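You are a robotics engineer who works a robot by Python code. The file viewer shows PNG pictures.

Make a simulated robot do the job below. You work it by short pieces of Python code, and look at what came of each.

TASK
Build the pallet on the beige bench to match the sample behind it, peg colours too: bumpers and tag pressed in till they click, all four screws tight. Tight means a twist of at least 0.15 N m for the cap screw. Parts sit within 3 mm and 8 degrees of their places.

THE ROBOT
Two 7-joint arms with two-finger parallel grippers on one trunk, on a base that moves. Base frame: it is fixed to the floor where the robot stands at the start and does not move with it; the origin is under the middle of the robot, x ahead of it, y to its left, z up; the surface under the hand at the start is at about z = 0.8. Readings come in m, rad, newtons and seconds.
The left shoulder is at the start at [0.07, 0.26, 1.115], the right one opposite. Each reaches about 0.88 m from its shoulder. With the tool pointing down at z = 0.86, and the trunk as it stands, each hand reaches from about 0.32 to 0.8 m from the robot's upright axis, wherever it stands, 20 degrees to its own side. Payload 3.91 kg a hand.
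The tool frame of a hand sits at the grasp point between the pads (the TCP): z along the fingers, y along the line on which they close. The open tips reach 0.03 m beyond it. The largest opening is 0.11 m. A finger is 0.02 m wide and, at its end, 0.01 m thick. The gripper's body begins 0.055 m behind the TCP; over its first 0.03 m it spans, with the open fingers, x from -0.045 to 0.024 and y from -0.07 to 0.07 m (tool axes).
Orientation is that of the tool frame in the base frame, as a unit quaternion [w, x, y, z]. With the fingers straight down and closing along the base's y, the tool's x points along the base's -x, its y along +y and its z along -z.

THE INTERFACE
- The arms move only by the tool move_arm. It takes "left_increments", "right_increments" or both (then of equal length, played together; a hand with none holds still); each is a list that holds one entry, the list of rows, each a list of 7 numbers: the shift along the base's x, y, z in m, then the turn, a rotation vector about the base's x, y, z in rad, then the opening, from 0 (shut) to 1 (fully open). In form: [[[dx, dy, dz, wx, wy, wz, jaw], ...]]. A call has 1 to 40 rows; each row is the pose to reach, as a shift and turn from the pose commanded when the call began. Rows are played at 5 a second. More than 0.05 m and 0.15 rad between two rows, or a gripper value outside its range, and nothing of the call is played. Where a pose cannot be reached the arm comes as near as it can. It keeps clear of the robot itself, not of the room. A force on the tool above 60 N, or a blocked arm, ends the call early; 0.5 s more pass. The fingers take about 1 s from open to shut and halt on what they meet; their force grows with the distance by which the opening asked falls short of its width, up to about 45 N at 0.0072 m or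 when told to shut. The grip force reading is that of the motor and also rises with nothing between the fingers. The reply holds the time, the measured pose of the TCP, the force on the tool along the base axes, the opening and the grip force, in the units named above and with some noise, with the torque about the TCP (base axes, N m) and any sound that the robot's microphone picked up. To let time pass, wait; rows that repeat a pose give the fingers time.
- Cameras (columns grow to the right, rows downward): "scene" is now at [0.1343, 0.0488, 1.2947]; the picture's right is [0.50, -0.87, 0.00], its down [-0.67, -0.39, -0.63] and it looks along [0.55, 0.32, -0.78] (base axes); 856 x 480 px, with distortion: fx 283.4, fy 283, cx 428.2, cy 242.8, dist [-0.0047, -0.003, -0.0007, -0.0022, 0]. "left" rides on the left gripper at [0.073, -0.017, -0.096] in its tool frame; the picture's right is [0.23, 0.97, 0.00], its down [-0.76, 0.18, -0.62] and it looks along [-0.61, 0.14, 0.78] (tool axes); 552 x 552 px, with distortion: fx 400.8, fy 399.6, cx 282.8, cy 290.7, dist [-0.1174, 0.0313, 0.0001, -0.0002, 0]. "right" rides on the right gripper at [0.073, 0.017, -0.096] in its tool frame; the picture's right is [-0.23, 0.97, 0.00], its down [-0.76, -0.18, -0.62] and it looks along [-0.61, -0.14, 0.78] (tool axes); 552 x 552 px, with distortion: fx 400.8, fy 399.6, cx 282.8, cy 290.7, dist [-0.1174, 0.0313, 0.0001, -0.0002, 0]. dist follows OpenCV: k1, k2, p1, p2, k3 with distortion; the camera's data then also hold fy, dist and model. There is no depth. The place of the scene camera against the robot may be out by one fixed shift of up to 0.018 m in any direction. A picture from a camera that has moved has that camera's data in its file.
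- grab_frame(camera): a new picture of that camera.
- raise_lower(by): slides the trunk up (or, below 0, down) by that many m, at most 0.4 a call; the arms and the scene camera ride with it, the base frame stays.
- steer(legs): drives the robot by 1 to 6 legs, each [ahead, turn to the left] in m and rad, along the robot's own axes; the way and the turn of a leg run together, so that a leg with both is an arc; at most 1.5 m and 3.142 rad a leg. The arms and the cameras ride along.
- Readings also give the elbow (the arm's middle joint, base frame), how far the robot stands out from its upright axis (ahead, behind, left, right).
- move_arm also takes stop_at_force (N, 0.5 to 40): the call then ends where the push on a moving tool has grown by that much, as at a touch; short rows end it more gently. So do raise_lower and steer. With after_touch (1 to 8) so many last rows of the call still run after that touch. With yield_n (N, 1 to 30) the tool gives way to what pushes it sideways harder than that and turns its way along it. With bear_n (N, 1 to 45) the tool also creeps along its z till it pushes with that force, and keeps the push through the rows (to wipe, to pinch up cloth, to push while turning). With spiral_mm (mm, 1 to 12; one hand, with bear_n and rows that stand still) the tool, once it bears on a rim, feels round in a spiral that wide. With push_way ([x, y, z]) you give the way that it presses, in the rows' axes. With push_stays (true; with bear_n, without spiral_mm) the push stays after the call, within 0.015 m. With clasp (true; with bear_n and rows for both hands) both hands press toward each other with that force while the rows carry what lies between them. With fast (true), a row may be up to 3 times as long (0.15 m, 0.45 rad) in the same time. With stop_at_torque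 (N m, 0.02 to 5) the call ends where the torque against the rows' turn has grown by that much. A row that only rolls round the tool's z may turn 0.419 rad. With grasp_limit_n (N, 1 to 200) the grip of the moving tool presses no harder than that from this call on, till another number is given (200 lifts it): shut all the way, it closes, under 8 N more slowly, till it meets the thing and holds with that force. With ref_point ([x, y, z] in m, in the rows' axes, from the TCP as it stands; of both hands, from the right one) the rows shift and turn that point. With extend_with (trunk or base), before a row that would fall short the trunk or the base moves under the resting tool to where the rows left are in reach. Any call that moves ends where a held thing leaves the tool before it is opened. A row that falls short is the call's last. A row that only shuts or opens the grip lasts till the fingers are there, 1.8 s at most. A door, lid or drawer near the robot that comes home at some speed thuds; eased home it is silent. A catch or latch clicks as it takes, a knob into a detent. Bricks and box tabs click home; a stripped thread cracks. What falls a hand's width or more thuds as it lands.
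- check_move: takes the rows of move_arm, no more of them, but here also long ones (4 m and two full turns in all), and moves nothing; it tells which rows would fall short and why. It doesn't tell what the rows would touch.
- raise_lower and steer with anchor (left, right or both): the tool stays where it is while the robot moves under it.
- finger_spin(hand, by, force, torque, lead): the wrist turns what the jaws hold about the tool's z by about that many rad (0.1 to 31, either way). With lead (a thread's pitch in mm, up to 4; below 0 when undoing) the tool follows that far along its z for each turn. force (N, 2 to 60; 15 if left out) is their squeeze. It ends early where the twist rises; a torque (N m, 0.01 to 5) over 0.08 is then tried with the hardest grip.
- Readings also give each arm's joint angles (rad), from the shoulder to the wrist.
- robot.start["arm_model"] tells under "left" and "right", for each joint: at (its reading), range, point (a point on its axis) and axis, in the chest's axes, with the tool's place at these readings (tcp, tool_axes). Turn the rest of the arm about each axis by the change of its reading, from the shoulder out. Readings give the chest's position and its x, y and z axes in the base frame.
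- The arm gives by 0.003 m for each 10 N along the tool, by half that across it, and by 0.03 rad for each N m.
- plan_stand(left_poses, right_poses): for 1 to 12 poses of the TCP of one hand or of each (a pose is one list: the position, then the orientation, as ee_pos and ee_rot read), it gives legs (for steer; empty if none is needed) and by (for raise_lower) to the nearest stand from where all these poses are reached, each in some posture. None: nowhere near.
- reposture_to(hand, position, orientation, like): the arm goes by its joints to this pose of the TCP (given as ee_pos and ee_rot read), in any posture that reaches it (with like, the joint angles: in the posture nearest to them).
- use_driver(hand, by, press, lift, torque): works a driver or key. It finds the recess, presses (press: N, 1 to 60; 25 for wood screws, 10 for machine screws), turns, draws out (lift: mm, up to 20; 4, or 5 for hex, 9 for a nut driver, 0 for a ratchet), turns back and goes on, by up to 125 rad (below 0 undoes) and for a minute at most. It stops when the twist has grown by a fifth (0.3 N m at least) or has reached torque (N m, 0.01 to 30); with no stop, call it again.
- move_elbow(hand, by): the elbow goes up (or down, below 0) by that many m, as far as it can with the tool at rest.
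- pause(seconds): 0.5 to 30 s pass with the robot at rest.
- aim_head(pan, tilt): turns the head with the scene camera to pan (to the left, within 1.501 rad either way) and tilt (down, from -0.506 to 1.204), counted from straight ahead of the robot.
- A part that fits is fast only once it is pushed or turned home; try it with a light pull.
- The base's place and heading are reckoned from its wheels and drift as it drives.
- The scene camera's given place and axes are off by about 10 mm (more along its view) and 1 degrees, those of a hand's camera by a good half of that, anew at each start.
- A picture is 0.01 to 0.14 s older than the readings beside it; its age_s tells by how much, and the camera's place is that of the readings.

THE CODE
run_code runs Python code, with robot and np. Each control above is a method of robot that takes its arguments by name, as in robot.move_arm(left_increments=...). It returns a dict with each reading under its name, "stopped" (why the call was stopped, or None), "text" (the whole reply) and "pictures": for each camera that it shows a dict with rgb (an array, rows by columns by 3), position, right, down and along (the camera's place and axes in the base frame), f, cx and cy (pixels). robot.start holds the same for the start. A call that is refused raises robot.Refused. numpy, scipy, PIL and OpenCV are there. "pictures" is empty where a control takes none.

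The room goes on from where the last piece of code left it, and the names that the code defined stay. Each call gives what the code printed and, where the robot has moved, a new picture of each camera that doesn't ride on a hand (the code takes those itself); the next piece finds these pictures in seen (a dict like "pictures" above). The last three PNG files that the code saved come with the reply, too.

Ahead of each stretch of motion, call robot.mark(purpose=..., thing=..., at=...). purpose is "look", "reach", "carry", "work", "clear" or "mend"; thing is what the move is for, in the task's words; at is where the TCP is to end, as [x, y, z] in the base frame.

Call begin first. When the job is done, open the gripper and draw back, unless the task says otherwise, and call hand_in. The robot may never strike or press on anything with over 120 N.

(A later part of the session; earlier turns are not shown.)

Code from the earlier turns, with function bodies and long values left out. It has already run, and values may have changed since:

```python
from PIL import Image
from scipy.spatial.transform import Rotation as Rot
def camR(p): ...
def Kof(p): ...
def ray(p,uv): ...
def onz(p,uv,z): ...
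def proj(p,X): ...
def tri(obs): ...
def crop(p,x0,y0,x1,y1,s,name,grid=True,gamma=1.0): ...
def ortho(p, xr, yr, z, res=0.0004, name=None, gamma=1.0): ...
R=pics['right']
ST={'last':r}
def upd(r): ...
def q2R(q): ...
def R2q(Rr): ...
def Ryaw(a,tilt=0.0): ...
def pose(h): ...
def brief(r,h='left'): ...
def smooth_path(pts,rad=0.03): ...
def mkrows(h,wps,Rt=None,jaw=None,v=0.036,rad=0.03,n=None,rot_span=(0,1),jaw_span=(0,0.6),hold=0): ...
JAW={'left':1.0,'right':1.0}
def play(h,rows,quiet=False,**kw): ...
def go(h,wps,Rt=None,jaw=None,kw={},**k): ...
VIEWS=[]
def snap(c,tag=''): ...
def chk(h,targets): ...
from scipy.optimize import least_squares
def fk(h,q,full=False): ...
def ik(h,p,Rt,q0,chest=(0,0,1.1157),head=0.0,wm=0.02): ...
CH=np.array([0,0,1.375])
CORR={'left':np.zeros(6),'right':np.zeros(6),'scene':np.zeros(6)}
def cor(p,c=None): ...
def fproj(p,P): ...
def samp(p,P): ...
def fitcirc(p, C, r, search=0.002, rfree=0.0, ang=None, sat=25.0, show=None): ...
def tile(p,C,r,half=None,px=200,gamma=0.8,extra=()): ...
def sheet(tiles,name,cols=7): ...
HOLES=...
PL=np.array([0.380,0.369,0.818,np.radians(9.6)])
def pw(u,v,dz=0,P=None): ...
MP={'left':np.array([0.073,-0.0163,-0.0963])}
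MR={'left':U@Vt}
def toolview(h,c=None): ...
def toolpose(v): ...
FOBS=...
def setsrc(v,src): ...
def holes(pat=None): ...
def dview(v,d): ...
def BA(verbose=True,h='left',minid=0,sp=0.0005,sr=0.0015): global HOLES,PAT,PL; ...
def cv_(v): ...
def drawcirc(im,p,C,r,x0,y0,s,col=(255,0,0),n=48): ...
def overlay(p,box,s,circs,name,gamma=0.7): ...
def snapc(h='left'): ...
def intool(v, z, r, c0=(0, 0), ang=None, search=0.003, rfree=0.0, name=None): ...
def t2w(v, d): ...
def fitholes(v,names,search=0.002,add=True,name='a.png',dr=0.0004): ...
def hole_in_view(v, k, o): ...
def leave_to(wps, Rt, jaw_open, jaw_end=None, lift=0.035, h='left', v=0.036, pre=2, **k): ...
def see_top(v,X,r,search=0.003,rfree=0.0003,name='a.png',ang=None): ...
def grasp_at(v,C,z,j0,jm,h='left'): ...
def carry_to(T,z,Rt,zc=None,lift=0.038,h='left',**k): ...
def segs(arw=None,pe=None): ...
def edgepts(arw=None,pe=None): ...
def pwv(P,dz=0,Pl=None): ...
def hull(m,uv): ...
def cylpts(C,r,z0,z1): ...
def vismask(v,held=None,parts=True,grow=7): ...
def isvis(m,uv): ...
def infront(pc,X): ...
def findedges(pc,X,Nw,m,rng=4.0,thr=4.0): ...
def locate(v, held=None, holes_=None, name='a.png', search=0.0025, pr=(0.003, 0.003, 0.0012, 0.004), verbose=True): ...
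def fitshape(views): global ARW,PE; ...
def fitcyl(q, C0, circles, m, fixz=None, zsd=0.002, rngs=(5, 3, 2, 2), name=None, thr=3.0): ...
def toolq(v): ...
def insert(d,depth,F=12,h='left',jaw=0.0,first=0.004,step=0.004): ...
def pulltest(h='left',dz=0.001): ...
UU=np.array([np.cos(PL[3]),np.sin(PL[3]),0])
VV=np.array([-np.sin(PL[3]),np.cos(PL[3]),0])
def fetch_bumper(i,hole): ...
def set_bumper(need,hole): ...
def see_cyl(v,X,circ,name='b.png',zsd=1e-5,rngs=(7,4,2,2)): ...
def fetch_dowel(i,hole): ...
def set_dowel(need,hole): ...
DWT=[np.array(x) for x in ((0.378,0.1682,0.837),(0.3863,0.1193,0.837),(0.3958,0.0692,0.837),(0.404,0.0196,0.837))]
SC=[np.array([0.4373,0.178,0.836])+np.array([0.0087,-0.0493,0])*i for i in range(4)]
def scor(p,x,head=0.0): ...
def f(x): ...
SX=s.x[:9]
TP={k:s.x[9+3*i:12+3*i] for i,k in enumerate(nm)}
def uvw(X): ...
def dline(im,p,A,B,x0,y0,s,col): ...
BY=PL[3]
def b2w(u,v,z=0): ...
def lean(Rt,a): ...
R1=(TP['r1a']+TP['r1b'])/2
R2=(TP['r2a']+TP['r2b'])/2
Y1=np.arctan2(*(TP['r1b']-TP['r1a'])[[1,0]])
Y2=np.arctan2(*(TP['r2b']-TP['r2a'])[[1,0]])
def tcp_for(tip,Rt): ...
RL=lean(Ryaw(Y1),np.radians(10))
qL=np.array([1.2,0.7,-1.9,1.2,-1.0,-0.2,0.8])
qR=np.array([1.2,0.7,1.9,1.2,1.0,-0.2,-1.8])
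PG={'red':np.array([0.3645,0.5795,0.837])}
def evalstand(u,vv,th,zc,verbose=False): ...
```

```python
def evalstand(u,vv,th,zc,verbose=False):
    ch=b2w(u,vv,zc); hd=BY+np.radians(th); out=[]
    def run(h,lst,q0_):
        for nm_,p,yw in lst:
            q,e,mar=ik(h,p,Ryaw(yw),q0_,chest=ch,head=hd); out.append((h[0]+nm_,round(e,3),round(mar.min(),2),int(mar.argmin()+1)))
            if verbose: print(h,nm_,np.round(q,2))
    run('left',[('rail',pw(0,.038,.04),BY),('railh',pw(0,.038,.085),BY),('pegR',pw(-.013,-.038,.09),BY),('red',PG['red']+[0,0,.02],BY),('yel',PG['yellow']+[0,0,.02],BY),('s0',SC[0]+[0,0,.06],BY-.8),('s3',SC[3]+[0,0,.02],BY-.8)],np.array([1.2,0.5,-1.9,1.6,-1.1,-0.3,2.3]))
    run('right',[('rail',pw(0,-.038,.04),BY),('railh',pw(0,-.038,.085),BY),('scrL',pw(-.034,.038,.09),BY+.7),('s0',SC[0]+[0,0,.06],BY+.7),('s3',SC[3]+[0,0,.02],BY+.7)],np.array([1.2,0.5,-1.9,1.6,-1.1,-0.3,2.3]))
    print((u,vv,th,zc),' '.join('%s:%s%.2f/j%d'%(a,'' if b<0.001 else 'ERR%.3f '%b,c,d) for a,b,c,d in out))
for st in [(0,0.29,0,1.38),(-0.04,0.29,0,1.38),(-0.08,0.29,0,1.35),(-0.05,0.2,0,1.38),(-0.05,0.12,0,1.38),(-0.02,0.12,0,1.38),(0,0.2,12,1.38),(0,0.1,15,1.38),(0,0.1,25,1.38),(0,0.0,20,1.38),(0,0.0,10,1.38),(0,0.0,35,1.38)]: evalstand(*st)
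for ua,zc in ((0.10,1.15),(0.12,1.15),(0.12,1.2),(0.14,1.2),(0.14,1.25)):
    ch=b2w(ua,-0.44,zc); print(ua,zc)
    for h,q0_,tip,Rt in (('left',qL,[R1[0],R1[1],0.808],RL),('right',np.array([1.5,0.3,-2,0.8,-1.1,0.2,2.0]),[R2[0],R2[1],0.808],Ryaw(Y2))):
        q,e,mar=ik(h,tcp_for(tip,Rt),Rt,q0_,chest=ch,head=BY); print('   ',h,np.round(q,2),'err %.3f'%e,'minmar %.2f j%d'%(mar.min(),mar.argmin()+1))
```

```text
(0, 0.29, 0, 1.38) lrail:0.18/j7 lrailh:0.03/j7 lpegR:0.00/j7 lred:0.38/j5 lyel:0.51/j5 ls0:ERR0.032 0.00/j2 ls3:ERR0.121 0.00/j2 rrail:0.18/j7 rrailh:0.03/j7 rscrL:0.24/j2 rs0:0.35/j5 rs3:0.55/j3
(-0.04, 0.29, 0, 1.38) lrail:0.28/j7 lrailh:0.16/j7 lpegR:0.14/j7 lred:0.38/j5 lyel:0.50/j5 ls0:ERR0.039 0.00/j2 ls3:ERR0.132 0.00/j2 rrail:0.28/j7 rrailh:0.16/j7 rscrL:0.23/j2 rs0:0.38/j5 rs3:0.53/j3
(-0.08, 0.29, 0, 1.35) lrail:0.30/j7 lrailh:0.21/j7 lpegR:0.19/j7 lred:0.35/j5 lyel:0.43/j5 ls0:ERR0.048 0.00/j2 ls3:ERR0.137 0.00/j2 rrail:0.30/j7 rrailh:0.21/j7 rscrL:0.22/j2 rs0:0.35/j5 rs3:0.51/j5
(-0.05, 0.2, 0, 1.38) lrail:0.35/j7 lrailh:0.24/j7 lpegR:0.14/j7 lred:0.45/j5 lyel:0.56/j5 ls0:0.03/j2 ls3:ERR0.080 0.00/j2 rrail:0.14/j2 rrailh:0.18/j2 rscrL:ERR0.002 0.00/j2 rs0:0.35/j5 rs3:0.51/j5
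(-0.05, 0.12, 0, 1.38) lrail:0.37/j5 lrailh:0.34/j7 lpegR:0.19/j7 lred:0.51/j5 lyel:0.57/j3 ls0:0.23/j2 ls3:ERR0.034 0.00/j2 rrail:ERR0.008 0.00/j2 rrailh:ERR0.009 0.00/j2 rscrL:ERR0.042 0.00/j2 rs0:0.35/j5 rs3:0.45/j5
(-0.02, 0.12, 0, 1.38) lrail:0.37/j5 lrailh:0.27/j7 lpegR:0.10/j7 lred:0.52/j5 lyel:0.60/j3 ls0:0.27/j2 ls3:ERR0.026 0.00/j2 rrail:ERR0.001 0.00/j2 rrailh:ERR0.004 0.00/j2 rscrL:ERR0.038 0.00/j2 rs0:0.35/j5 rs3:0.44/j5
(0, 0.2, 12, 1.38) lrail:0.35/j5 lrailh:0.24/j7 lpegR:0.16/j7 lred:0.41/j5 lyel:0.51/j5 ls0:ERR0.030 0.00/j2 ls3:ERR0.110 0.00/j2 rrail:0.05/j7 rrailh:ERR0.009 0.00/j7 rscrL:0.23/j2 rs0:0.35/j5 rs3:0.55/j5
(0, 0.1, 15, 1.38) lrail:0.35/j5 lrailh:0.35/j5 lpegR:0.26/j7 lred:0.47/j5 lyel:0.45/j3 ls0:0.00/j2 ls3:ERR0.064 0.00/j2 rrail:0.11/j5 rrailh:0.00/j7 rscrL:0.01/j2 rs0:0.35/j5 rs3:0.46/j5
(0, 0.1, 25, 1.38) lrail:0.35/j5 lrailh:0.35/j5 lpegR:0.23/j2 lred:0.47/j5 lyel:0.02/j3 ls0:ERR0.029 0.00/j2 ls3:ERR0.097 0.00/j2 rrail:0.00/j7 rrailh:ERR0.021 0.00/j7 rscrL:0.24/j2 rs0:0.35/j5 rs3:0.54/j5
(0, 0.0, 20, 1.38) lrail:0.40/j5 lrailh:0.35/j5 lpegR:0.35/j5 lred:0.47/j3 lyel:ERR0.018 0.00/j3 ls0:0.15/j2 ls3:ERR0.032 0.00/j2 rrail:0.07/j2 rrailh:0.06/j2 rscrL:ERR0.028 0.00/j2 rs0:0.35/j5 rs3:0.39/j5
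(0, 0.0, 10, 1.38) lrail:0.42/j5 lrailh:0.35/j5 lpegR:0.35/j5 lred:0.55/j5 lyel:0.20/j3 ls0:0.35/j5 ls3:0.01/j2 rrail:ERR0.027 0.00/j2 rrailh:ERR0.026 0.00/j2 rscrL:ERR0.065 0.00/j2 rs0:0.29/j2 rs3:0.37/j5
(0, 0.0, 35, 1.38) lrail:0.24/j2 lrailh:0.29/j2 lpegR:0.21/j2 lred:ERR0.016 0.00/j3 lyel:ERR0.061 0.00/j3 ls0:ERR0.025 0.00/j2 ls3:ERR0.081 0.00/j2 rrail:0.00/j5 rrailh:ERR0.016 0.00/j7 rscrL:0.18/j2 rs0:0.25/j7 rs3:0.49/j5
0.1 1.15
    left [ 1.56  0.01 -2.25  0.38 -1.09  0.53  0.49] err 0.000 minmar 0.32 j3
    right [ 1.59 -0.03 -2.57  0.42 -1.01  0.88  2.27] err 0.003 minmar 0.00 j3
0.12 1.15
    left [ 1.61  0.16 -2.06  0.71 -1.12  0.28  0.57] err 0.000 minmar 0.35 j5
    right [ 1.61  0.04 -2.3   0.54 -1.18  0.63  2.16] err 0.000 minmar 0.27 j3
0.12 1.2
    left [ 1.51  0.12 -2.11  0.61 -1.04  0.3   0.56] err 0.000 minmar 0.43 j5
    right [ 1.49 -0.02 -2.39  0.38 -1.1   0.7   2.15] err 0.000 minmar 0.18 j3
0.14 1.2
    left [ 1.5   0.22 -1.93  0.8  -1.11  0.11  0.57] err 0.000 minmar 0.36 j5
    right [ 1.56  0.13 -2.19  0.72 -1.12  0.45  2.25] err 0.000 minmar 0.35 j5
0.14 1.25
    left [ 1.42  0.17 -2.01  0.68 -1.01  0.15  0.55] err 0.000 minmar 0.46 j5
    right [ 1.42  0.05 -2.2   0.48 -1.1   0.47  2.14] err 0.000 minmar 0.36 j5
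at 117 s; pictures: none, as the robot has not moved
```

```python
robot.mark(purpose='reach',thing='rails',at=[0.865,-0.058,0.838])
YLb=Y1-BY
r=leave_to([(0.39,0.35,1.05)],Ryaw(YLb),0.2,0.45,pre=1,lift=0.05)
print(r['left_joint angles'],r['left_elbow'],r['stands out'])
v=snapc(); crop(v,0,0,552,552,2,'l.png',gamma=0.8)
qa=np.array(r['right_joint angles']); PRT=np.array([0.44,-0.30,1.05]); YRb=Y2-BY
qb,e,mar=ik('right',PRT,Ryaw(YRb),np.array([1.6,0.6,-2.0,1.9,-1.1,0,2.3]),chest=CH); print(np.round(qb,2),e,np.round(mar,2))
for t in np.linspace(0,1,9):
    a,b,pts=fk('right',qa+(qb-qa)*t,True); print(np.round(a+CH,3),np.round(b[:,2],2),np.round(pts[3]+CH,2))
```

```text
left t 121.1 pos [0.3888, 0.3507, 1.0489] ypr [-9.446e+01  7.000e-02  4.100e-01] F [0.1, 0.3, 0.6] T [0.02, 0.0, -0.01] gap 0.0494 gf 0.1 | stopped: None ["left joints allow a turn about the tool's z of: [4.189, -1.745]"]
[1.721, 0.962, -2.042, 2.246, -1.25, -0.148, 1.166] [0.3092, 0.5532, 1.395] [0.455, 0.284, 0.63, 0.323]
[ 1.76  0.74 -2.12  2.09 -1.14 -0.07  2.84] 1.8787383480381583e-05 [1.2  1.15 0.45 0.43 0.33 1.93 0.17]
[0.313 0.045 1.413] [ 0. -0. -1.] [ 0.3  -0.21  1.68]
[0.365 0.018 1.391] [ 0.02  0.06 -1.  ] [ 0.33 -0.25  1.65]
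[ 0.411 -0.016  1.359] [ 0.03  0.1  -0.99] [ 0.35 -0.29  1.63]
[ 0.448 -0.055  1.318] [ 0.05  0.12 -0.99] [ 0.37 -0.32  1.6 ]
[ 0.474 -0.1    1.27 ] [ 0.06  0.13 -0.99] [ 0.38 -0.36  1.56]
[ 0.488 -0.148  1.216] [ 0.06  0.11 -0.99] [ 0.39 -0.4   1.53]
[ 0.487 -0.198  1.16 ] [ 0.05  0.09 -1.  ] [ 0.39 -0.43  1.49]
[ 0.471 -0.249  1.104] [ 0.03  0.05 -1.  ] [ 0.38 -0.47  1.45]
[ 0.44 -0.3   1.05] [-0.  0. -1.] [ 0.36 -0.5   1.42]
at 121 s; pictures: scene, l.png
```

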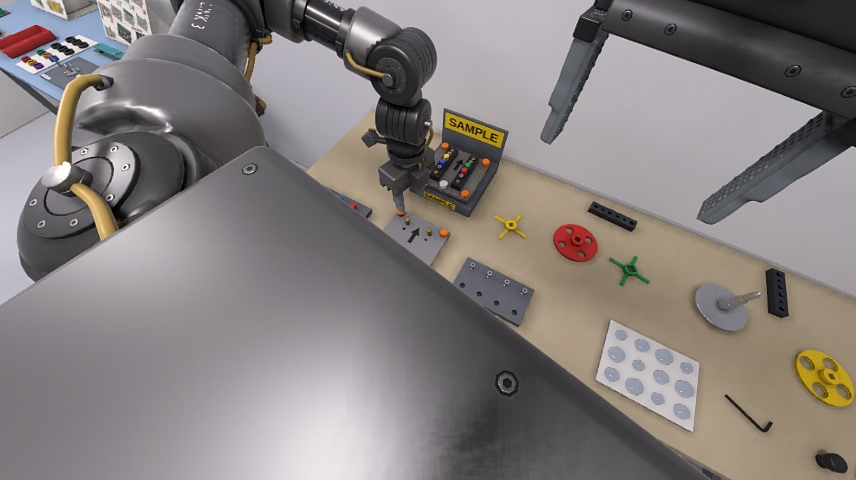

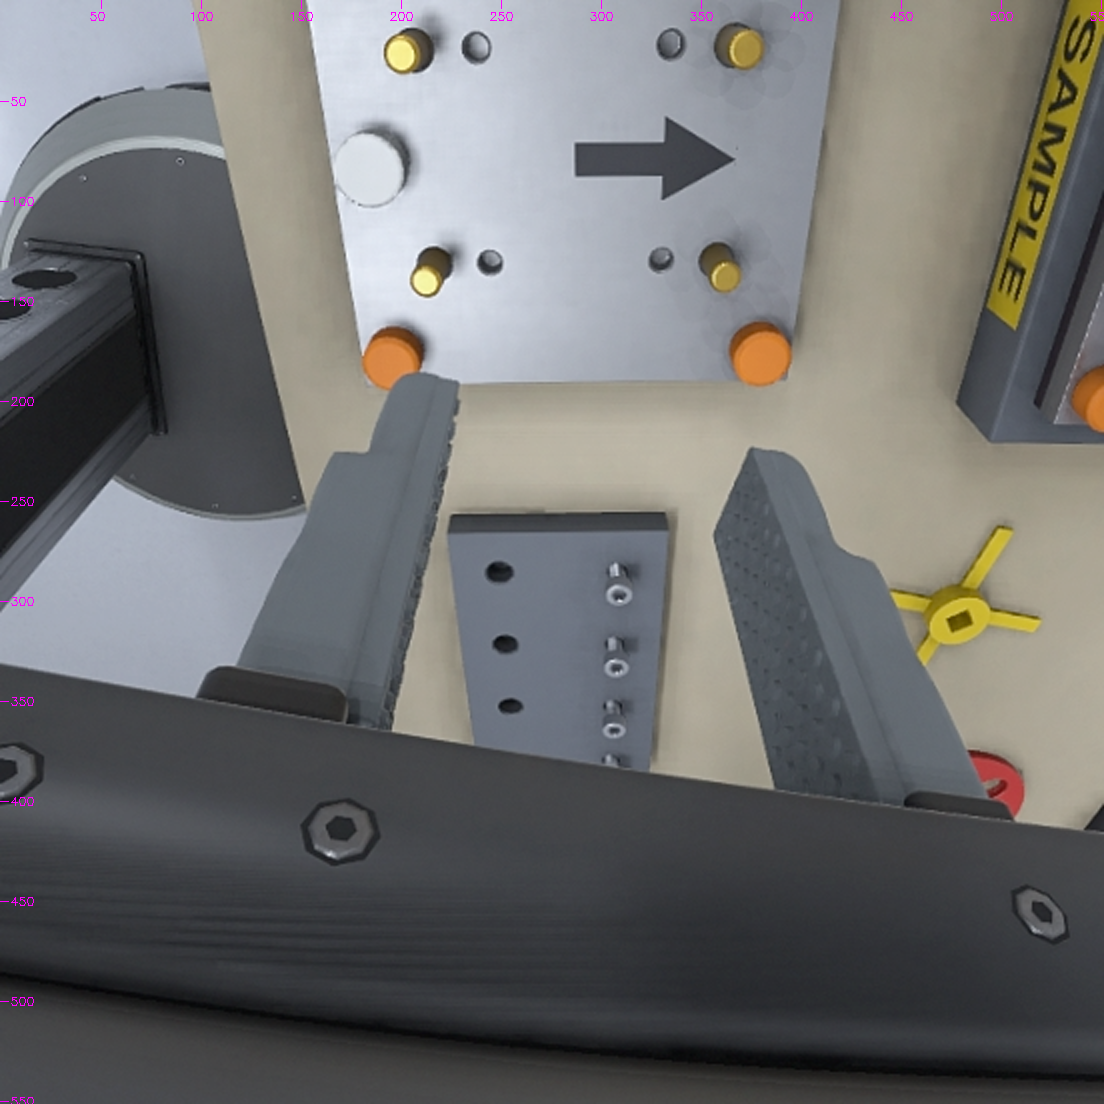

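```python
pc=cor(v)
for z in (0.15,0.2,0.25,0.3,0.35):
    rim=[onz(pc,uv,z) for uv in ((3,135),(25,95),(75,73),(110,78),(60,241),(110,257),(150,252))]
    print(z,np.round([np.hypot(*p[:2]) for p in rim],3),'col',[np.round(onz(pc,uv,z)[:2],3).tolist() for uv in ((67,131),(78,212),(14,123))])
VTR=v
```

```text
0.15 [0.287 0.25  0.219 0.204 0.326 0.307 0.282] col [[-0.113, 0.066], [-0.114, -0.163], [-0.248, 0.07]]
0.2 [0.257 0.236 0.223 0.216 0.281 0.269 0.254] col [[-0.089, 0.083], [-0.09, -0.134], [-0.217, 0.088]]
0.25 [0.231 0.225 0.229 0.23  0.237 0.232 0.23 ] col [[-0.064, 0.101], [-0.065, -0.104], [-0.186, 0.105]]
0.3 [0.208 0.219 0.238 0.244 0.193 0.197 0.209] col [[-0.04, 0.119], [-0.041, -0.075], [-0.154, 0.123]]
0.35 [0.19  0.217 0.249 0.26  0.149 0.165 0.194] col [[-0.015, 0.137], [-0.016, -0.046], [-0.123, 0.141]]
at 121 s; pictures: none, as the robot has not moved
```

```python
for ua in (0.2,0.24,0.27):
    ch=b2w(ua,-0.44,1.375); print(ua)
    for h,q0_,tip,Rt in (('left',qL,[R1[0],R1[1],0.808],RL),('right',np.array([1.5,0.3,-2,0.8,-1.1,0.2,2.0]),[R2[0],R2[1],0.808],Ryaw(Y2))):
        q,e,mar=ik(h,tcp_for(tip,Rt),Rt,q0_,chest=ch,head=BY); print('   ',h,np.round(q,2),'err %.3f'%e,'minmar %.2f j%d'%(mar.min(),mar.argmin()+1))
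PRT=np.array([0.50,-0.27,1.03])
qb,e,mar=ik('right',PRT,Ryaw(YRb),np.array([1.6,0.6,-2.0,1.9,-1.1,0,2.3]),chest=CH); print(np.round(qb,2),e,np.round(mar,2))
r=upd(robot.reposture_to(hand='right',position=[float(x) for x in PRT],orientation=R2q(Ryaw(YRb)),like=[float(x) for x in qb])); brief(r,'right'); print(r['right_joint angles'],r['stands out'])
robot.mark(purpose='look',thing='the way to the rails',at=[float(x) for x in PRT])
r=upd(robot.aim_head(pan=-1.1,tilt=0.75))
VR0=snap('right'); crop(VR0,0,0,552,552,2,'r.png',gamma=0.8)
```

```text
0.2
    left [ 1.2   0.21 -1.97  0.75 -0.84 -0.02  0.56] err 0.000 minmar 0.59 j3
    right [ 1.2   0.13 -2.02  0.59 -0.98  0.17  2.14] err 0.000 minmar 0.48 j5
0.24
    left [ 1.19  0.34 -1.91  1.04 -0.86 -0.2   0.64] err 0.000 minmar 0.60 j5
    right [ 1.21  0.29 -1.95  0.96 -0.99 -0.02  2.28] err 0.000 minmar 0.48 j5
0.27
    left [ 1.18  0.4  -1.9   1.2  -0.87 -0.29  0.7 ] err 0.000 minmar 0.59 j5
    right [ 1.21  0.36 -1.95  1.14 -0.98 -0.11  2.37] err 0.000 minmar 0.49 j5
[ 1.68  0.61 -2.06  1.82 -1.14 -0.02  2.73] 7.945898923821711e-06 [1.29 1.01 0.51 0.69 0.33 1.99 0.27]
right t 127.2 pos [0.5004, -0.2696, 1.0304] ypr [1.26 0.12 0.11] F [-0.2, 1.6, 0.1] T [-0.01, -0.01, -0.03] gap 0.1099 gf 0.2 | stopped: None 
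[1.66, 0.618, -2.028, 1.817, -1.161, -0.023, 2.726] [0.556, 0.284, 0.63, 0.535]
at 129 s; pictures: scene, r.png
```

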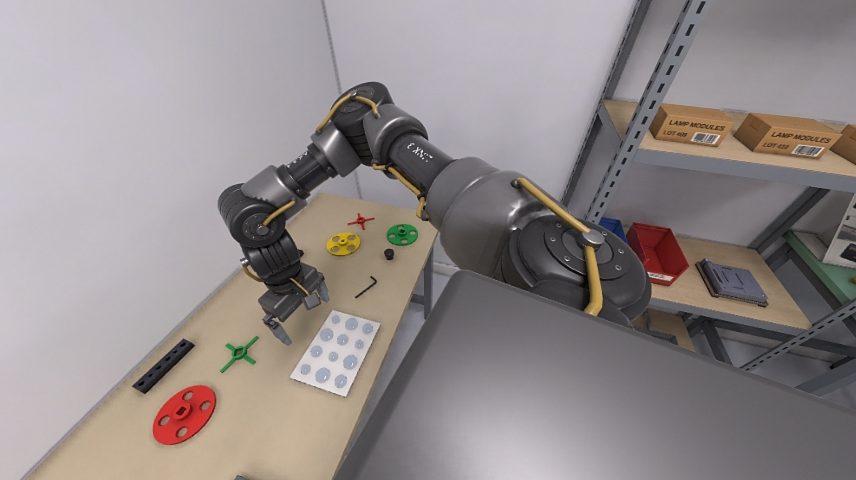

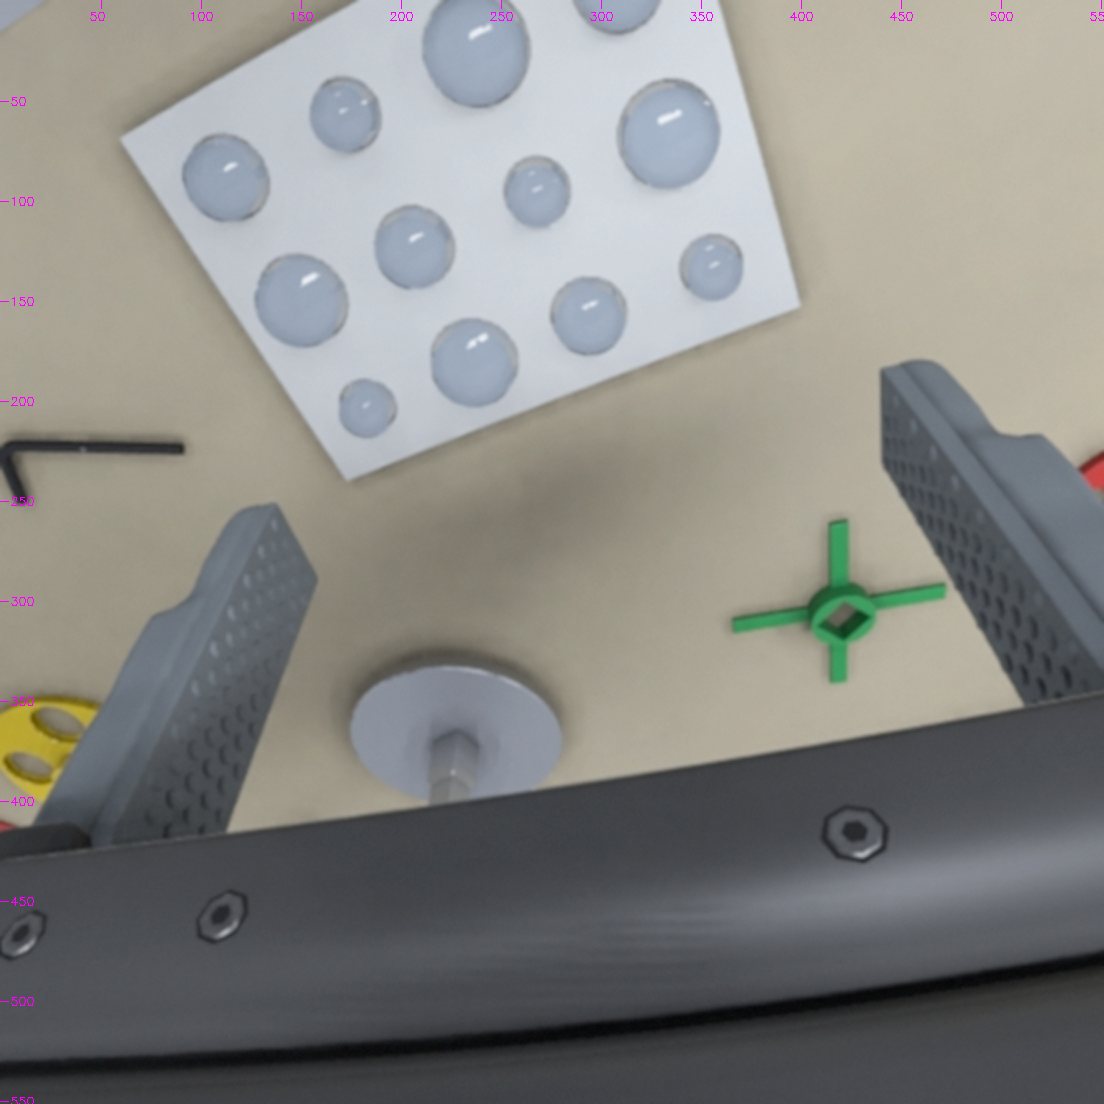

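```python
S4=snap('scene'); s4=scor(S4,SX); crop(S4,540,0,856,420,3,'a.png',gamma=0.8)
def onv(p,uv,vs):
    d=ray(p,uv); return p['position']+d*(vs-p['position']@VV)/(d@VV)
a=onv(s4,(603,101),-1.39); print('upper shelf back corner',uvw(a))
for uv in ((633,148),(855,180)): print('upper shelf front',uvw(onz(s4,uv,a[2])))
```

```text
upper shelf back corner [-0.231 -1.39   1.23 ]
upper shelf front [-0.248 -0.969  1.23 ]
upper shelf front [-0.746 -0.95   1.23 ]
at 129 s; pictures: a.png
```

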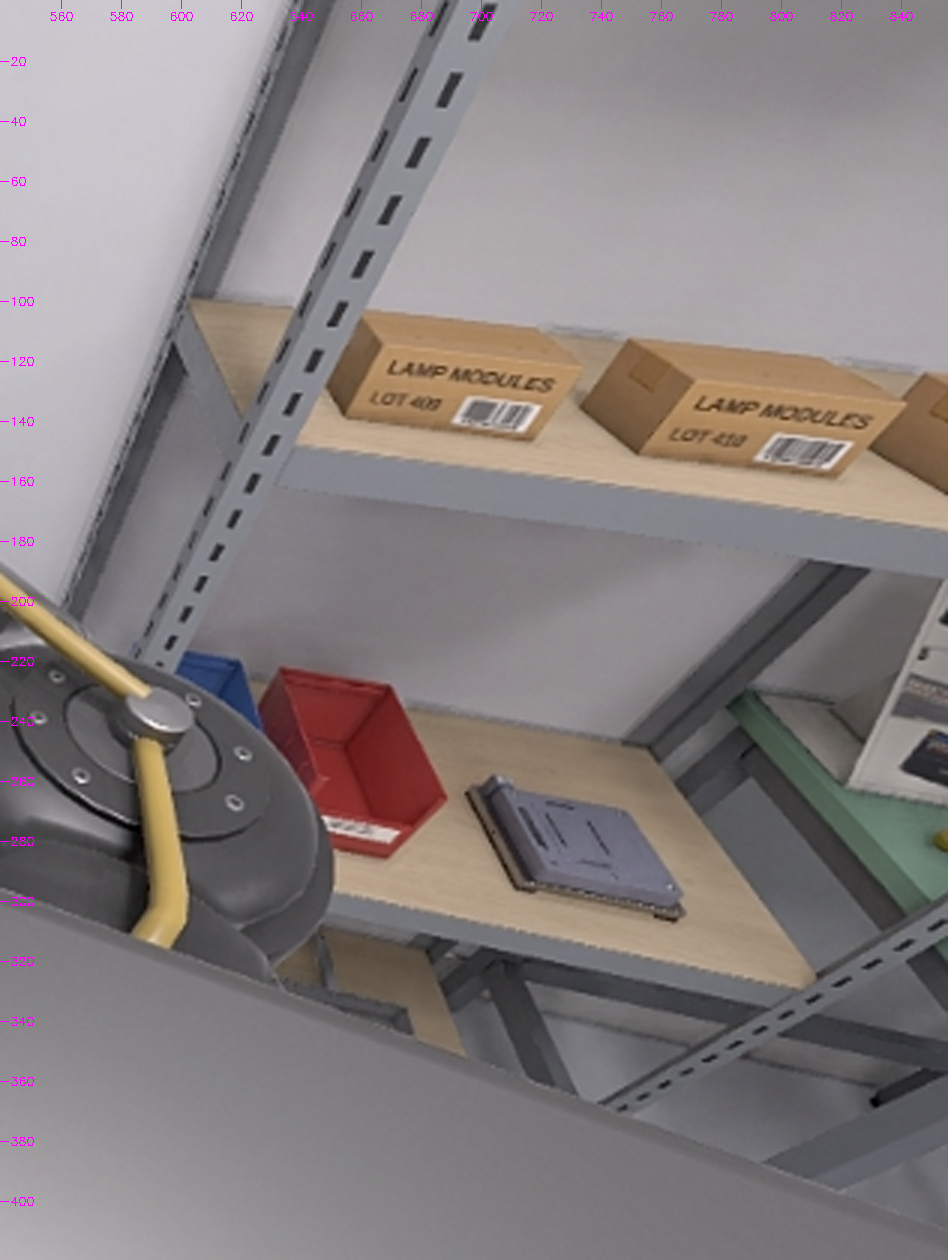

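```python
print([uvw(onz(cor(VTR),uv,0.802)) for uv in ((98,2),(152,252))])
def sim(legs,st):
    out=[np.array(st,float)]
    for d,a in legs:
        p=out[-1].copy()
        for i in range(40):
            p=p+[d/40*np.cos(p[2]+a/80),d/40*np.sin(p[2]+a/80),a/40]; out.append(p)
    return np.array(out)
def clear(P):
    r=ST['last']; bx,by,bh=r['robot x, y, heading']; Rb=Rot.from_rotvec([0,0,-bh]); arm=[]
    for h in ('left','right'):
        a,b,pts=fk(h,r[h+'_joint angles'],True); ch=np.array([pts[1],pts[3],pts[5],a])
        for i in range(3): arm+=[(*(ch[i]+(ch[i+1]-ch[i])*t)[:2],0.08) for t in np.linspace(0,1,5)]
    arm=np.array(arm); col=np.array([(-.065,.105),(-.065,-.105),(-.19,.105),(-.19,-.105)]); m=[9,9,9]
    for u,v_,th in P:
        Rm=np.array([[np.cos(th),-np.sin(th)],[np.sin(th),np.cos(th)]]); A=arm[:,:2]@Rm.T+[u,v_]; Cc=col@Rm.T+[u,v_]
        m[0]=min(m[0],(np.hypot(np.maximum(0,A[:,0]+0.21),np.maximum(0,A[:,1]+0.94))-arm[:,2]).min()); m[1]=min(m[1],0.297-Cc[:,0].max()); m[2]=min(m[2],0.915-(A[:,0]+arm[:,2]).max())
    print('end',np.round(P[-1,:2],3),round(np.degrees(P[-1,2]),1),'clear of rack, bench, wall',np.round(m,3))
for th,d,rad in ((-58,0.31,0.11),(-60,0.31,0.11),(-55,0.30,0.1),(-62,0.3,0.125)):
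    legs=[[0,np.radians(th)-(-BY)],[d,0],[rad*np.radians(-th),np.radians(-th)]]; clear(sim(legs,[0,0,-BY]))
ch=b2w(0.25,-0.32,1.375)
for h,q0_,tip,Rt in (('left',qL,[R1[0],R1[1],0.808],RL),('right',np.array([1.5,0.3,-2,0.8,-1.1,0.2,2.0]),[R2[0],R2[1],0.808],Ryaw(Y2))):
    q,e,mar=ik(h,tcp_for(tip,Rt),Rt,q0_,chest=ch,head=BY); print('   ',h,np.round(q,2),'err %.3f'%e,'minmar %.2f j%d'%(mar.min(),mar.argmin()+1))
```

```text
[array([0.307, 0.349, 0.802]), array([0.305, 0.132, 0.802])]
end [ 0.258 -0.315] -0.0 clear of rack, bench, wall [0.139 0.078 0.036]
end [ 0.25  -0.323] 0.0 clear of rack, bench, wall [0.115 0.084 0.044]
end [ 0.254 -0.288] -0.0 clear of rack, bench, wall [0.174 0.076 0.032]
end [ 0.251 -0.331] -0.0 clear of rack, bench, wall [0.094 0.094 0.055]
    left [ 1.17  0.09 -1.89  0.93 -0.94 -0.25  0.77] err 0.000 minmar 0.49 j2
    right [ 1.22  0.5  -1.99  1.   -0.92  0.03  2.12] err 0.000 minmar 0.55 j5
at 129 s; pictures: none, as the robot has not moved
```

```python
legs=[[0,float(np.radians(-60)+BY)],[0.295,0],[float(0.11*np.radians(60)),float(np.radians(60))]]; clear(sim(legs,[0,0,-BY]))
robot.mark(purpose='reach',thing='rails',at=[0.865,-0.058,0.838])
r=upd(robot.steer(legs=legs)); print(r['text'])
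r=upd(robot.aim_head(pan=-0.15,tilt=0.85))
S5=snap('scene'); Image.fromarray(S5['rgb']).resize((856*2,960),Image.LANCZOS).save('s.png')
```

```text
end [ 0.243 -0.31 ] 0.0 clear of rack, bench, wall [0.116 0.091 0.051]
time: 136.7
left_ee_pos: [0.6111, 0.1614, 1.0505]
left_ee_rot: [-0.006, 0.663, 0.748, 0.004]
left_contact_force: [0.3, 0.8, -1.2]
left_torque: [0.0, -0.01, -0.01]
left_finger_gap: 0.0494
left_finger_force: 0.0
left_joint angles: [1.716, 0.955, -2.04, 2.244, -1.255, -0.152, 1.173]
left_elbow: [0.4978, 0.3469, 1.3942]
right_ee_pos: [0.8406, -0.4263, 1.0304]
right_ee_rot: [-0.002, -0.109, 0.994, 0.0]
right_contact_force: [-0.9, -0.6, -0.3]
right_torque: [0.0, -0.01, 0.01]
right_finger_gap: 0.1099
right_finger_force: 0.0
right_joint angles: [1.662, 0.62, -2.025, 1.819, -1.164, -0.021, 2.726]
right_elbow: [0.7747, -0.6304, 1.3938]
trunk travel left (down, up): [-0.885, 0.055]
robot x, y, heading: [0.2979, -0.2579, 0.193]
stands out: [0.556, 0.284, 0.629, 0.534]
chest position: [0.2973, -0.2578, 1.3747]
chest axes: [[0.9811, 0.1933, -0.0003], [-0.1933, 0.9811, -0.0004], [0.0002, 0.0004, 1.0]]
head pan, tilt: [-1.098, 0.752]
at 138 s; pictures: scene, s.png
```

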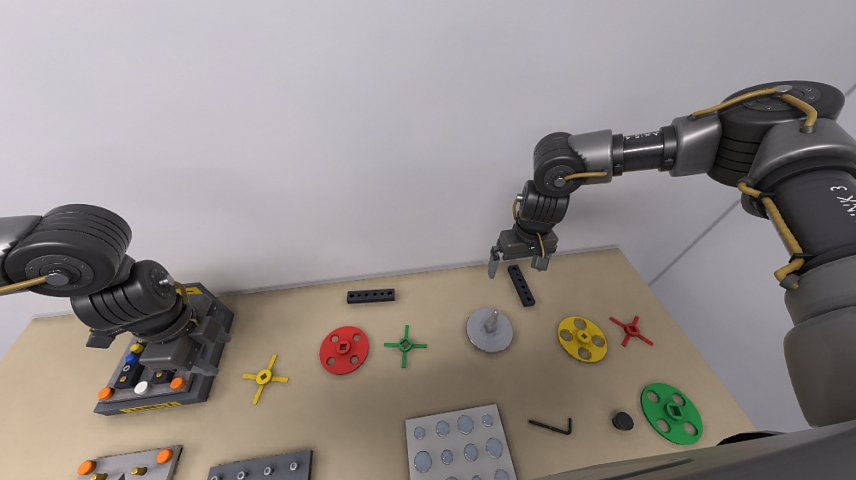

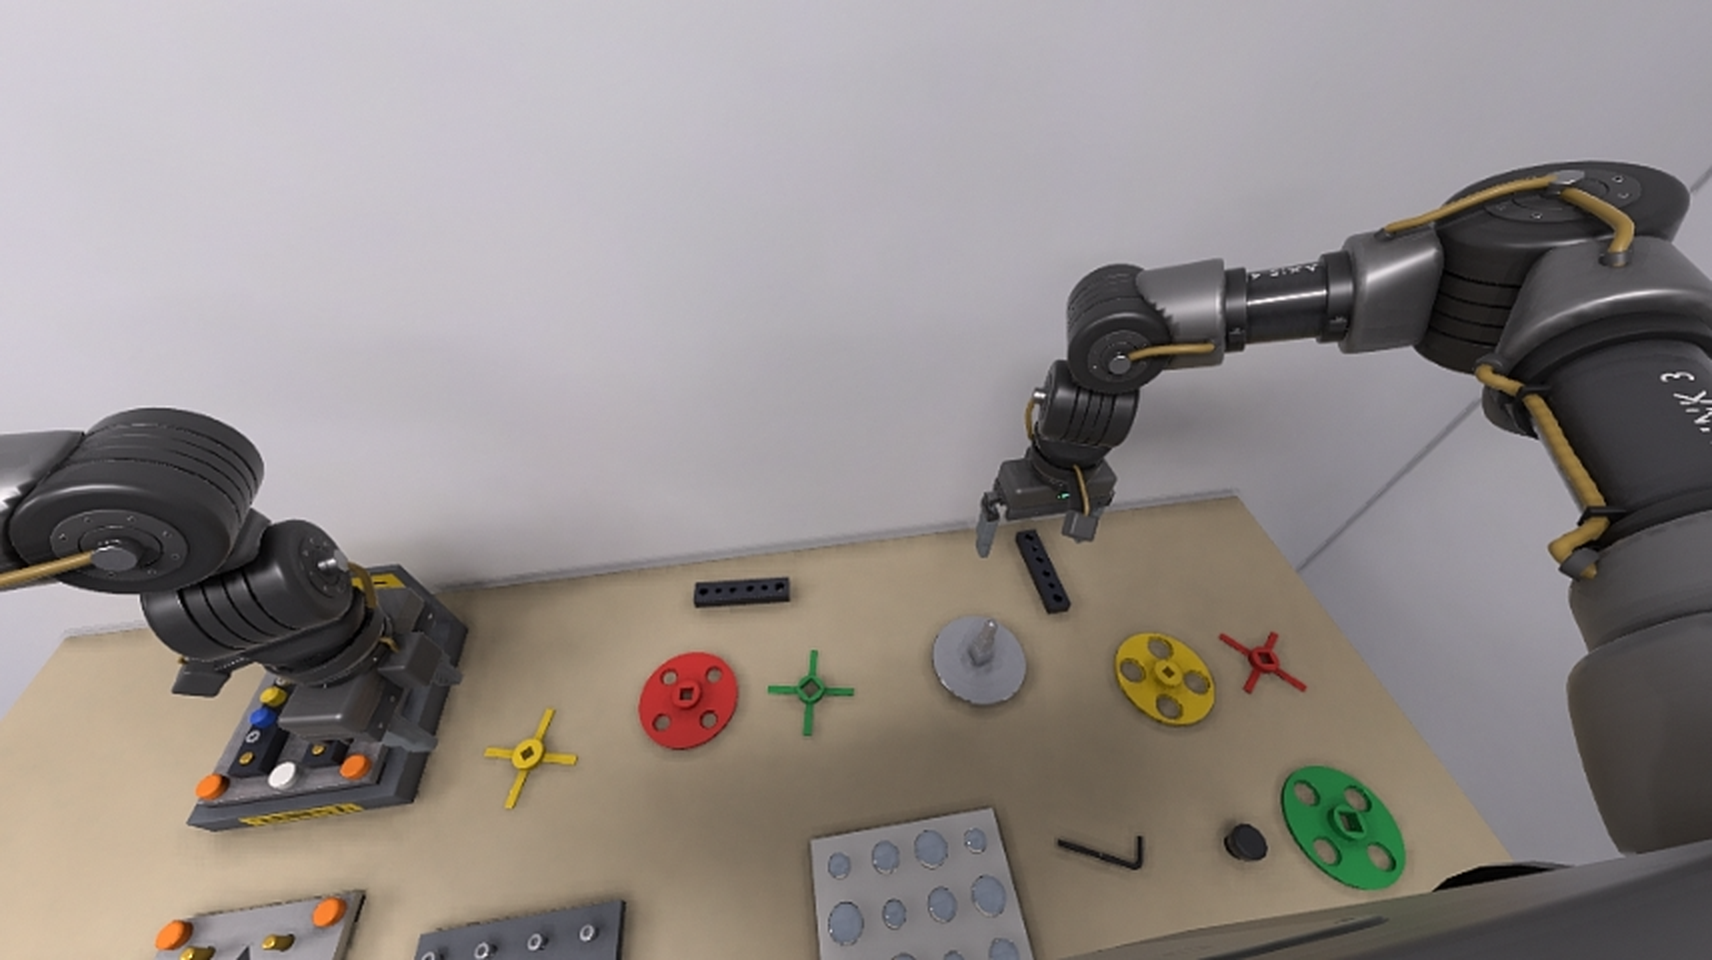

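```python
HD_=ST['last']['robot x, y, heading'][2]; s5=scor(S5,SX,HD_)
crop(S5,335,275,410,315,14,'a.png',gamma=0.6); crop(S5,485,250,560,320,12,'b.png',gamma=0.6)
a=crop(VR0,100,235,190,325,7,'c.png',gamma=0.7); b=crop(VR0,410,165,500,255,7,'c.png',gamma=0.7); Image.fromarray(np.hstack([a,b])).save('c.png')
for v_ in (R,VR0): print(np.round(v_['Rt'].inv().apply(v_['position']-v_['tcp']),4),np.round(v_['Rt'].inv().apply(camR(v_)),4).tolist())
```

```text
[ 0.0723  0.0159 -0.0965] [[-0.2275, 0.9738, -0.0009], [-0.7609, -0.1783, -0.6237], [-0.6075, -0.1413, 0.7816]]
[ 0.072   0.0162 -0.0953] [[-0.2263, 0.9741, 0.0016], [-0.7628, -0.1761, -0.6223], [-0.6058, -0.1419, 0.7828]]
at 138 s; pictures: a.png, b.png, c.png
```

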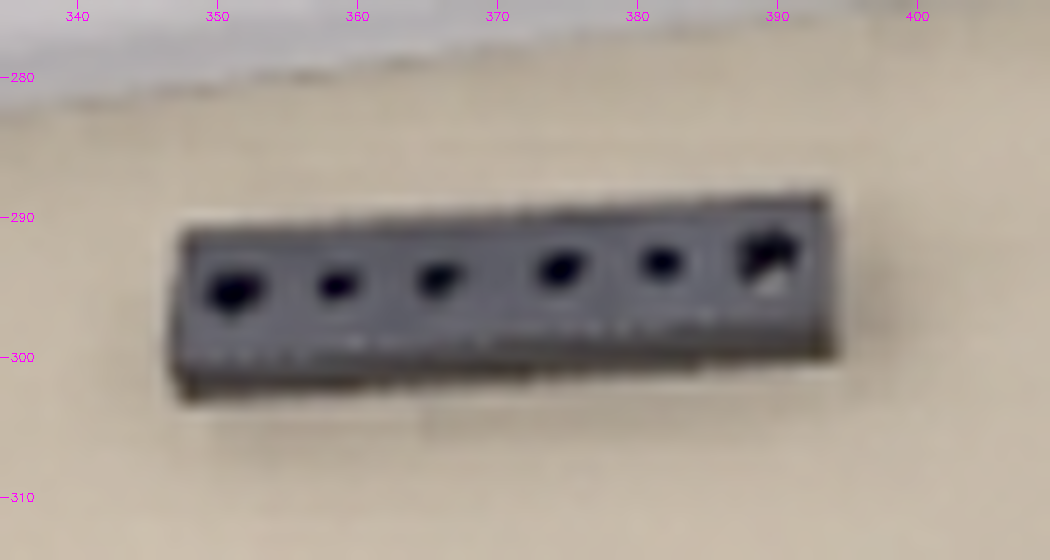

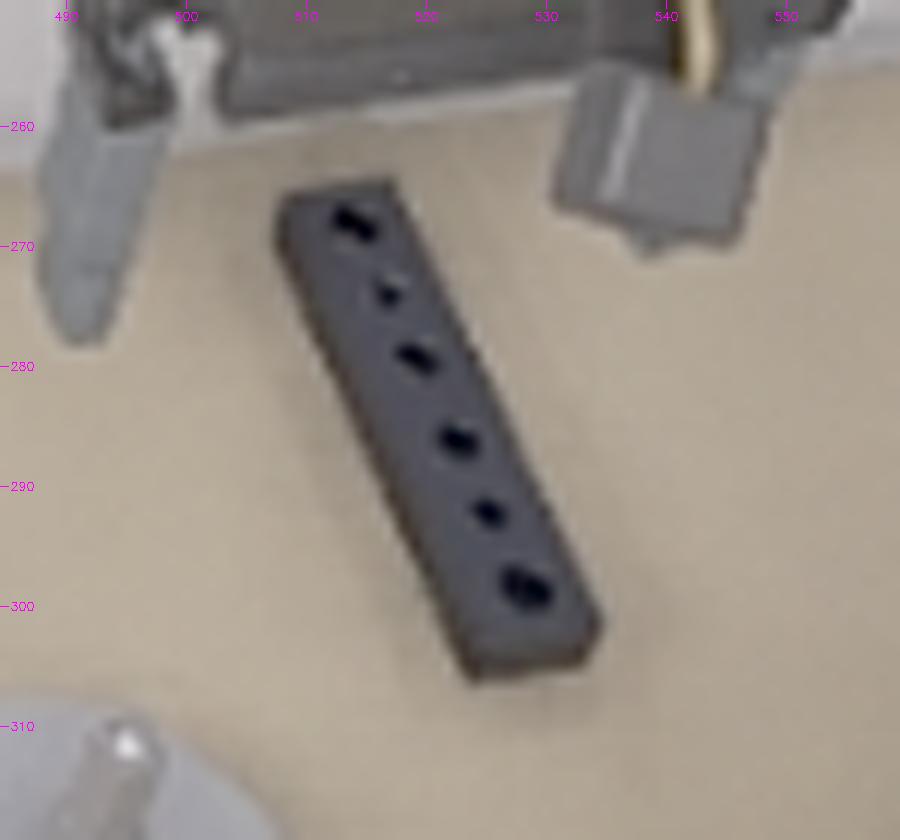

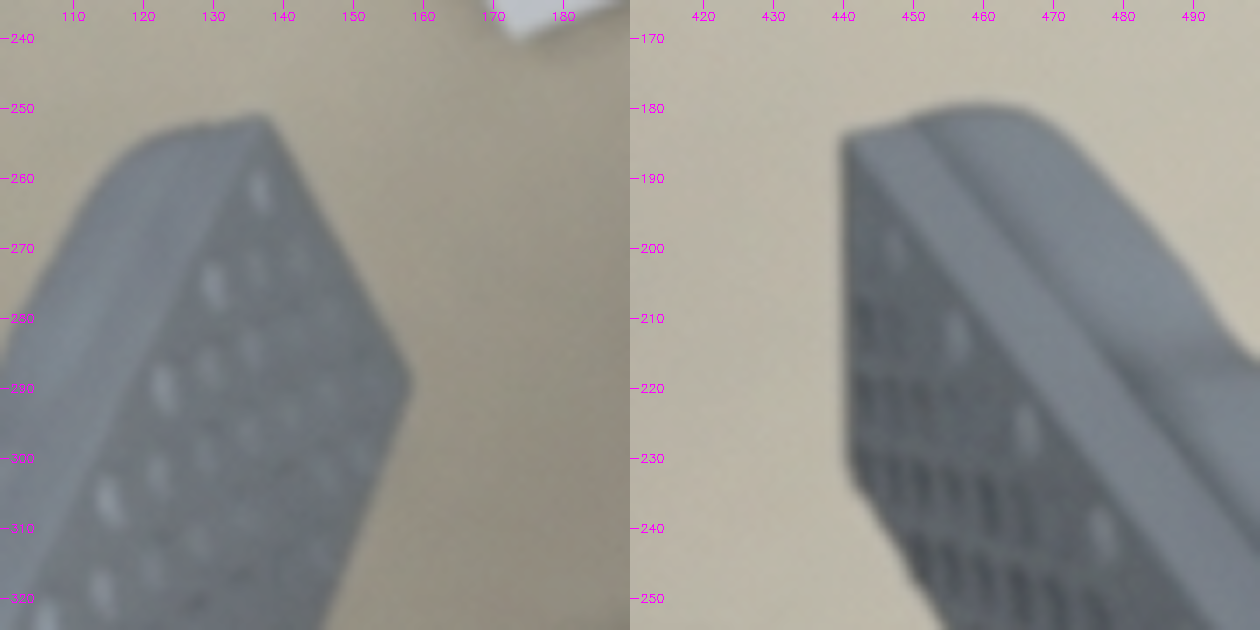

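```python
MP['right']=MP['left']*[1,-1,1]; MR['right']=MR['left']*np.array([[-1,1,-1],[1,-1,1],[1,-1,1]])
print(MR['right'])
for v_ in (R,VR0): v_['raw']={k:np.array(v_[k]) for k in ('position','right','down','along')}; setsrc(v_,'ee')
FOBS['right']=[(0.1099,1,-1,(137.9,250.4)),(0.1099,-1,-1,(158.8,289.2)),(0.1099,1,1,(439.3,183.6)),(0.1099,-1,1,(440.3,232.0))]
RK=[(R,X,np.array(uv)/2-0.25) for X,uv in zip(DWT+SC+[pw(*HOLES['bNR'][:2]),pw(*HOLES['bFR'][:2])],[(831,243),(738,281),(648,318),(562,354),(856,346),(769,379),(684,411),(602,443),(1042,70),(1066,345)])]
def calR():
    ids=sorted({p['id'] for p,_,_ in RK})
    def f(x):
        c=x[:6]; D=x[6:].reshape(-1,6); cv={i:cor(dview(VIEWS[i],d),c) for i,d in zip(ids,D)}; tv=toolview('right',c)
        res=[(fproj(cv[p['id']],X)-uv)/0.6 for p,X,uv in RK]+[(fproj(tv,[sx*0.0098,sy*(g/2+0.0009),0.03])-uv)/0.6 for g,sx,sy,uv in FOBS['right']]
        return np.r_[np.ravel(res),c[:3]/0.005,c[3:]/0.01,(D[:,:3]/0.001).ravel(),(D[:,3:]/0.002).ravel()]
    s=least_squares(f,np.r_[CORR['right'],np.zeros(6*len(ids))],loss='soft_l1',f_scale=2,x_scale='jac'); CORR['right']=s.x[:6].copy()
    sd=np.sqrt(np.diag(np.linalg.inv(s.jac.T@s.jac)))
    print('corr',np.round(s.x[:3]*1e3,2),np.round(np.degrees(s.x[3:6]),2),'sd',np.round(sd[:3]*1e3,2),np.round(np.degrees(sd[3:6]),2)); print(np.round(s.fun[:2*(len(RK)+len(FOBS['right']))].reshape(-1,2)*0.6,1).tolist()); print(np.round(s.x[6:]*1e3,2))
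calR()
ra=[onz(s5,uv,0.8215) for uv in ((351.3,295.3),(389.4,293.1),(528.3,298.6),(514.1,268))]
print(np.round(ra,4)); R1n=(ra[0]+ra[1])/2; R2n=(ra[2]+ra[3])/2
Y1n=np.arctan2(*(ra[1]-ra[0])[[1,0]]); Y2n=np.arctan2(*(ra[3]-ra[2])[[1,0]]); print(R1n-R1,R2n-R2,np.degrees([Y1n,Y2n]))
print('back edge',[uvw(onz(s5,uv,0.802)) for uv in ((335,282.8),(385,276.8),(486,264.2),(556,255.8))],uvw(R1n),uvw(R2n))
```

```text
[[-0.22793427  0.97367595 -0.00105698]
 [-0.7618561  -0.17902373 -0.62251569]
 [-0.60631778 -0.1410874   0.7826066 ]]
corr [ 0.01 -2.06 -1.9 ] [-0.21 -0.43  0.69] sd [0.58 0.53 0.31] [0.2  0.19 0.1 ]
[[0.8, 0.2], [0.6, -0.6], [-0.4, 0.3], [-1.2, -0.1], [0.1, 0.1], [-0.2, 0.1], [-0.1, 0.2], [0.1, -0.2], [-0.0, 0.0], [0.1, 0.1], [-0.2, -0.1], [0.5, 0.2], [0.0, -0.0], [-0.2, -0.1]]
[-0.05 -0.27  0.85  0.24 -0.23 -1.13]
[[ 0.8621  0.0074  0.8215]
 [ 0.874  -0.1043  0.8215]
 [ 0.8708 -0.5165  0.8215]
 [ 0.9816 -0.4925  0.8215]]
[-1.54362758e-03  9.34986500e-03 -2.95803069e-05] [5.14144161e-03 1.18482867e-02 3.67743850e-05] [-83.93788002  12.2080252 ]
back edge [array([ 0.915, -0.088,  0.802]), array([ 0.916, -0.245,  0.802]), array([ 0.92 , -0.579,  0.802]), array([ 0.922, -0.828,  0.802])] [ 0.846 -0.201  0.822] [ 0.823 -0.66   0.822]
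at 138 s; pictures: none, as the robot has not moved
```

```python
def play2(rl,rr,**kw):
    n=max(len(rl),len(rr)); rl=rl+[rl[-1]]*(n-len(rl)); rr=rr+[rr[-1]]*(n-len(rr))
    r=upd(robot.move_arm(left_increments=[rl],right_increments=[rr],**kw)); JAW['left']=rl[-1][6]; JAW['right']=rr[-1][6]; brief(r,'left'); brief(r,'right'); return r
def railR(yaw,a): # hand along the rail, leaning about the rail's own axis
    return Rot.from_rotvec(np.array([np.cos(yaw),np.sin(yaw),0])*a)*Ryaw(yaw)
RL=railR(Y1n,np.radians(10)); print(RL.apply([0,0,1]))
HL=tcp_for([R1n[0],R1n[1],0.808],RL)-RL.apply([0,0,0.07]); HR=np.array([R2n[0],R2n[1],0.91])
rl=mkrows('left',[HL+[-0.02,0.01,0.04],HL],RL,0.48,n=13); rr=mkrows('right',[HR+[0,0,0.05],HR],Ryaw(Y2n),0.48,n=13)
print(robot.check_move(left_increments=[rl],right_increments=[rr])['text'])
r=play2(rl,rr)
A1=snapc('left'); B1v=snapc('right'); crop(A1,0,0,552,552,2,'l.png',gamma=0.7); crop(B1v,0,0,552,552,2,'r.png',gamma=0.7)
```

```text
[ 0.17267713  0.0183384  -0.98480775]
every row is in reach
left t 141.5 pos [0.8505, -0.0506, 0.9055] ypr [-83.71  -9.59   1.26] F [-1.0, 0.0, 0.3] T [-0.02, 0.01, 0.02] gap 0.0522 gf 0.1 | stopped: None ["left joints allow a turn about the tool's z of: [4.363, -5.236]", "right joints allow a turn about the tool's z of: [0.873, -5.411]"]
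right t 141.5 pos [0.9281, -0.5043, 0.9097] ypr [12.29  0.02  0.23] F [0.3, 0.5, 0.1] T [0.0, -0.01, 0.03] gap 0.0532 gf 0.1 | stopped: None ["left joints allow a turn about the tool's z of: [4.363, -5.236]", "right joints allow a turn about the tool's z of: [0.873, -5.411]"]
at 141 s; pictures: scene, l.png, r.png
```

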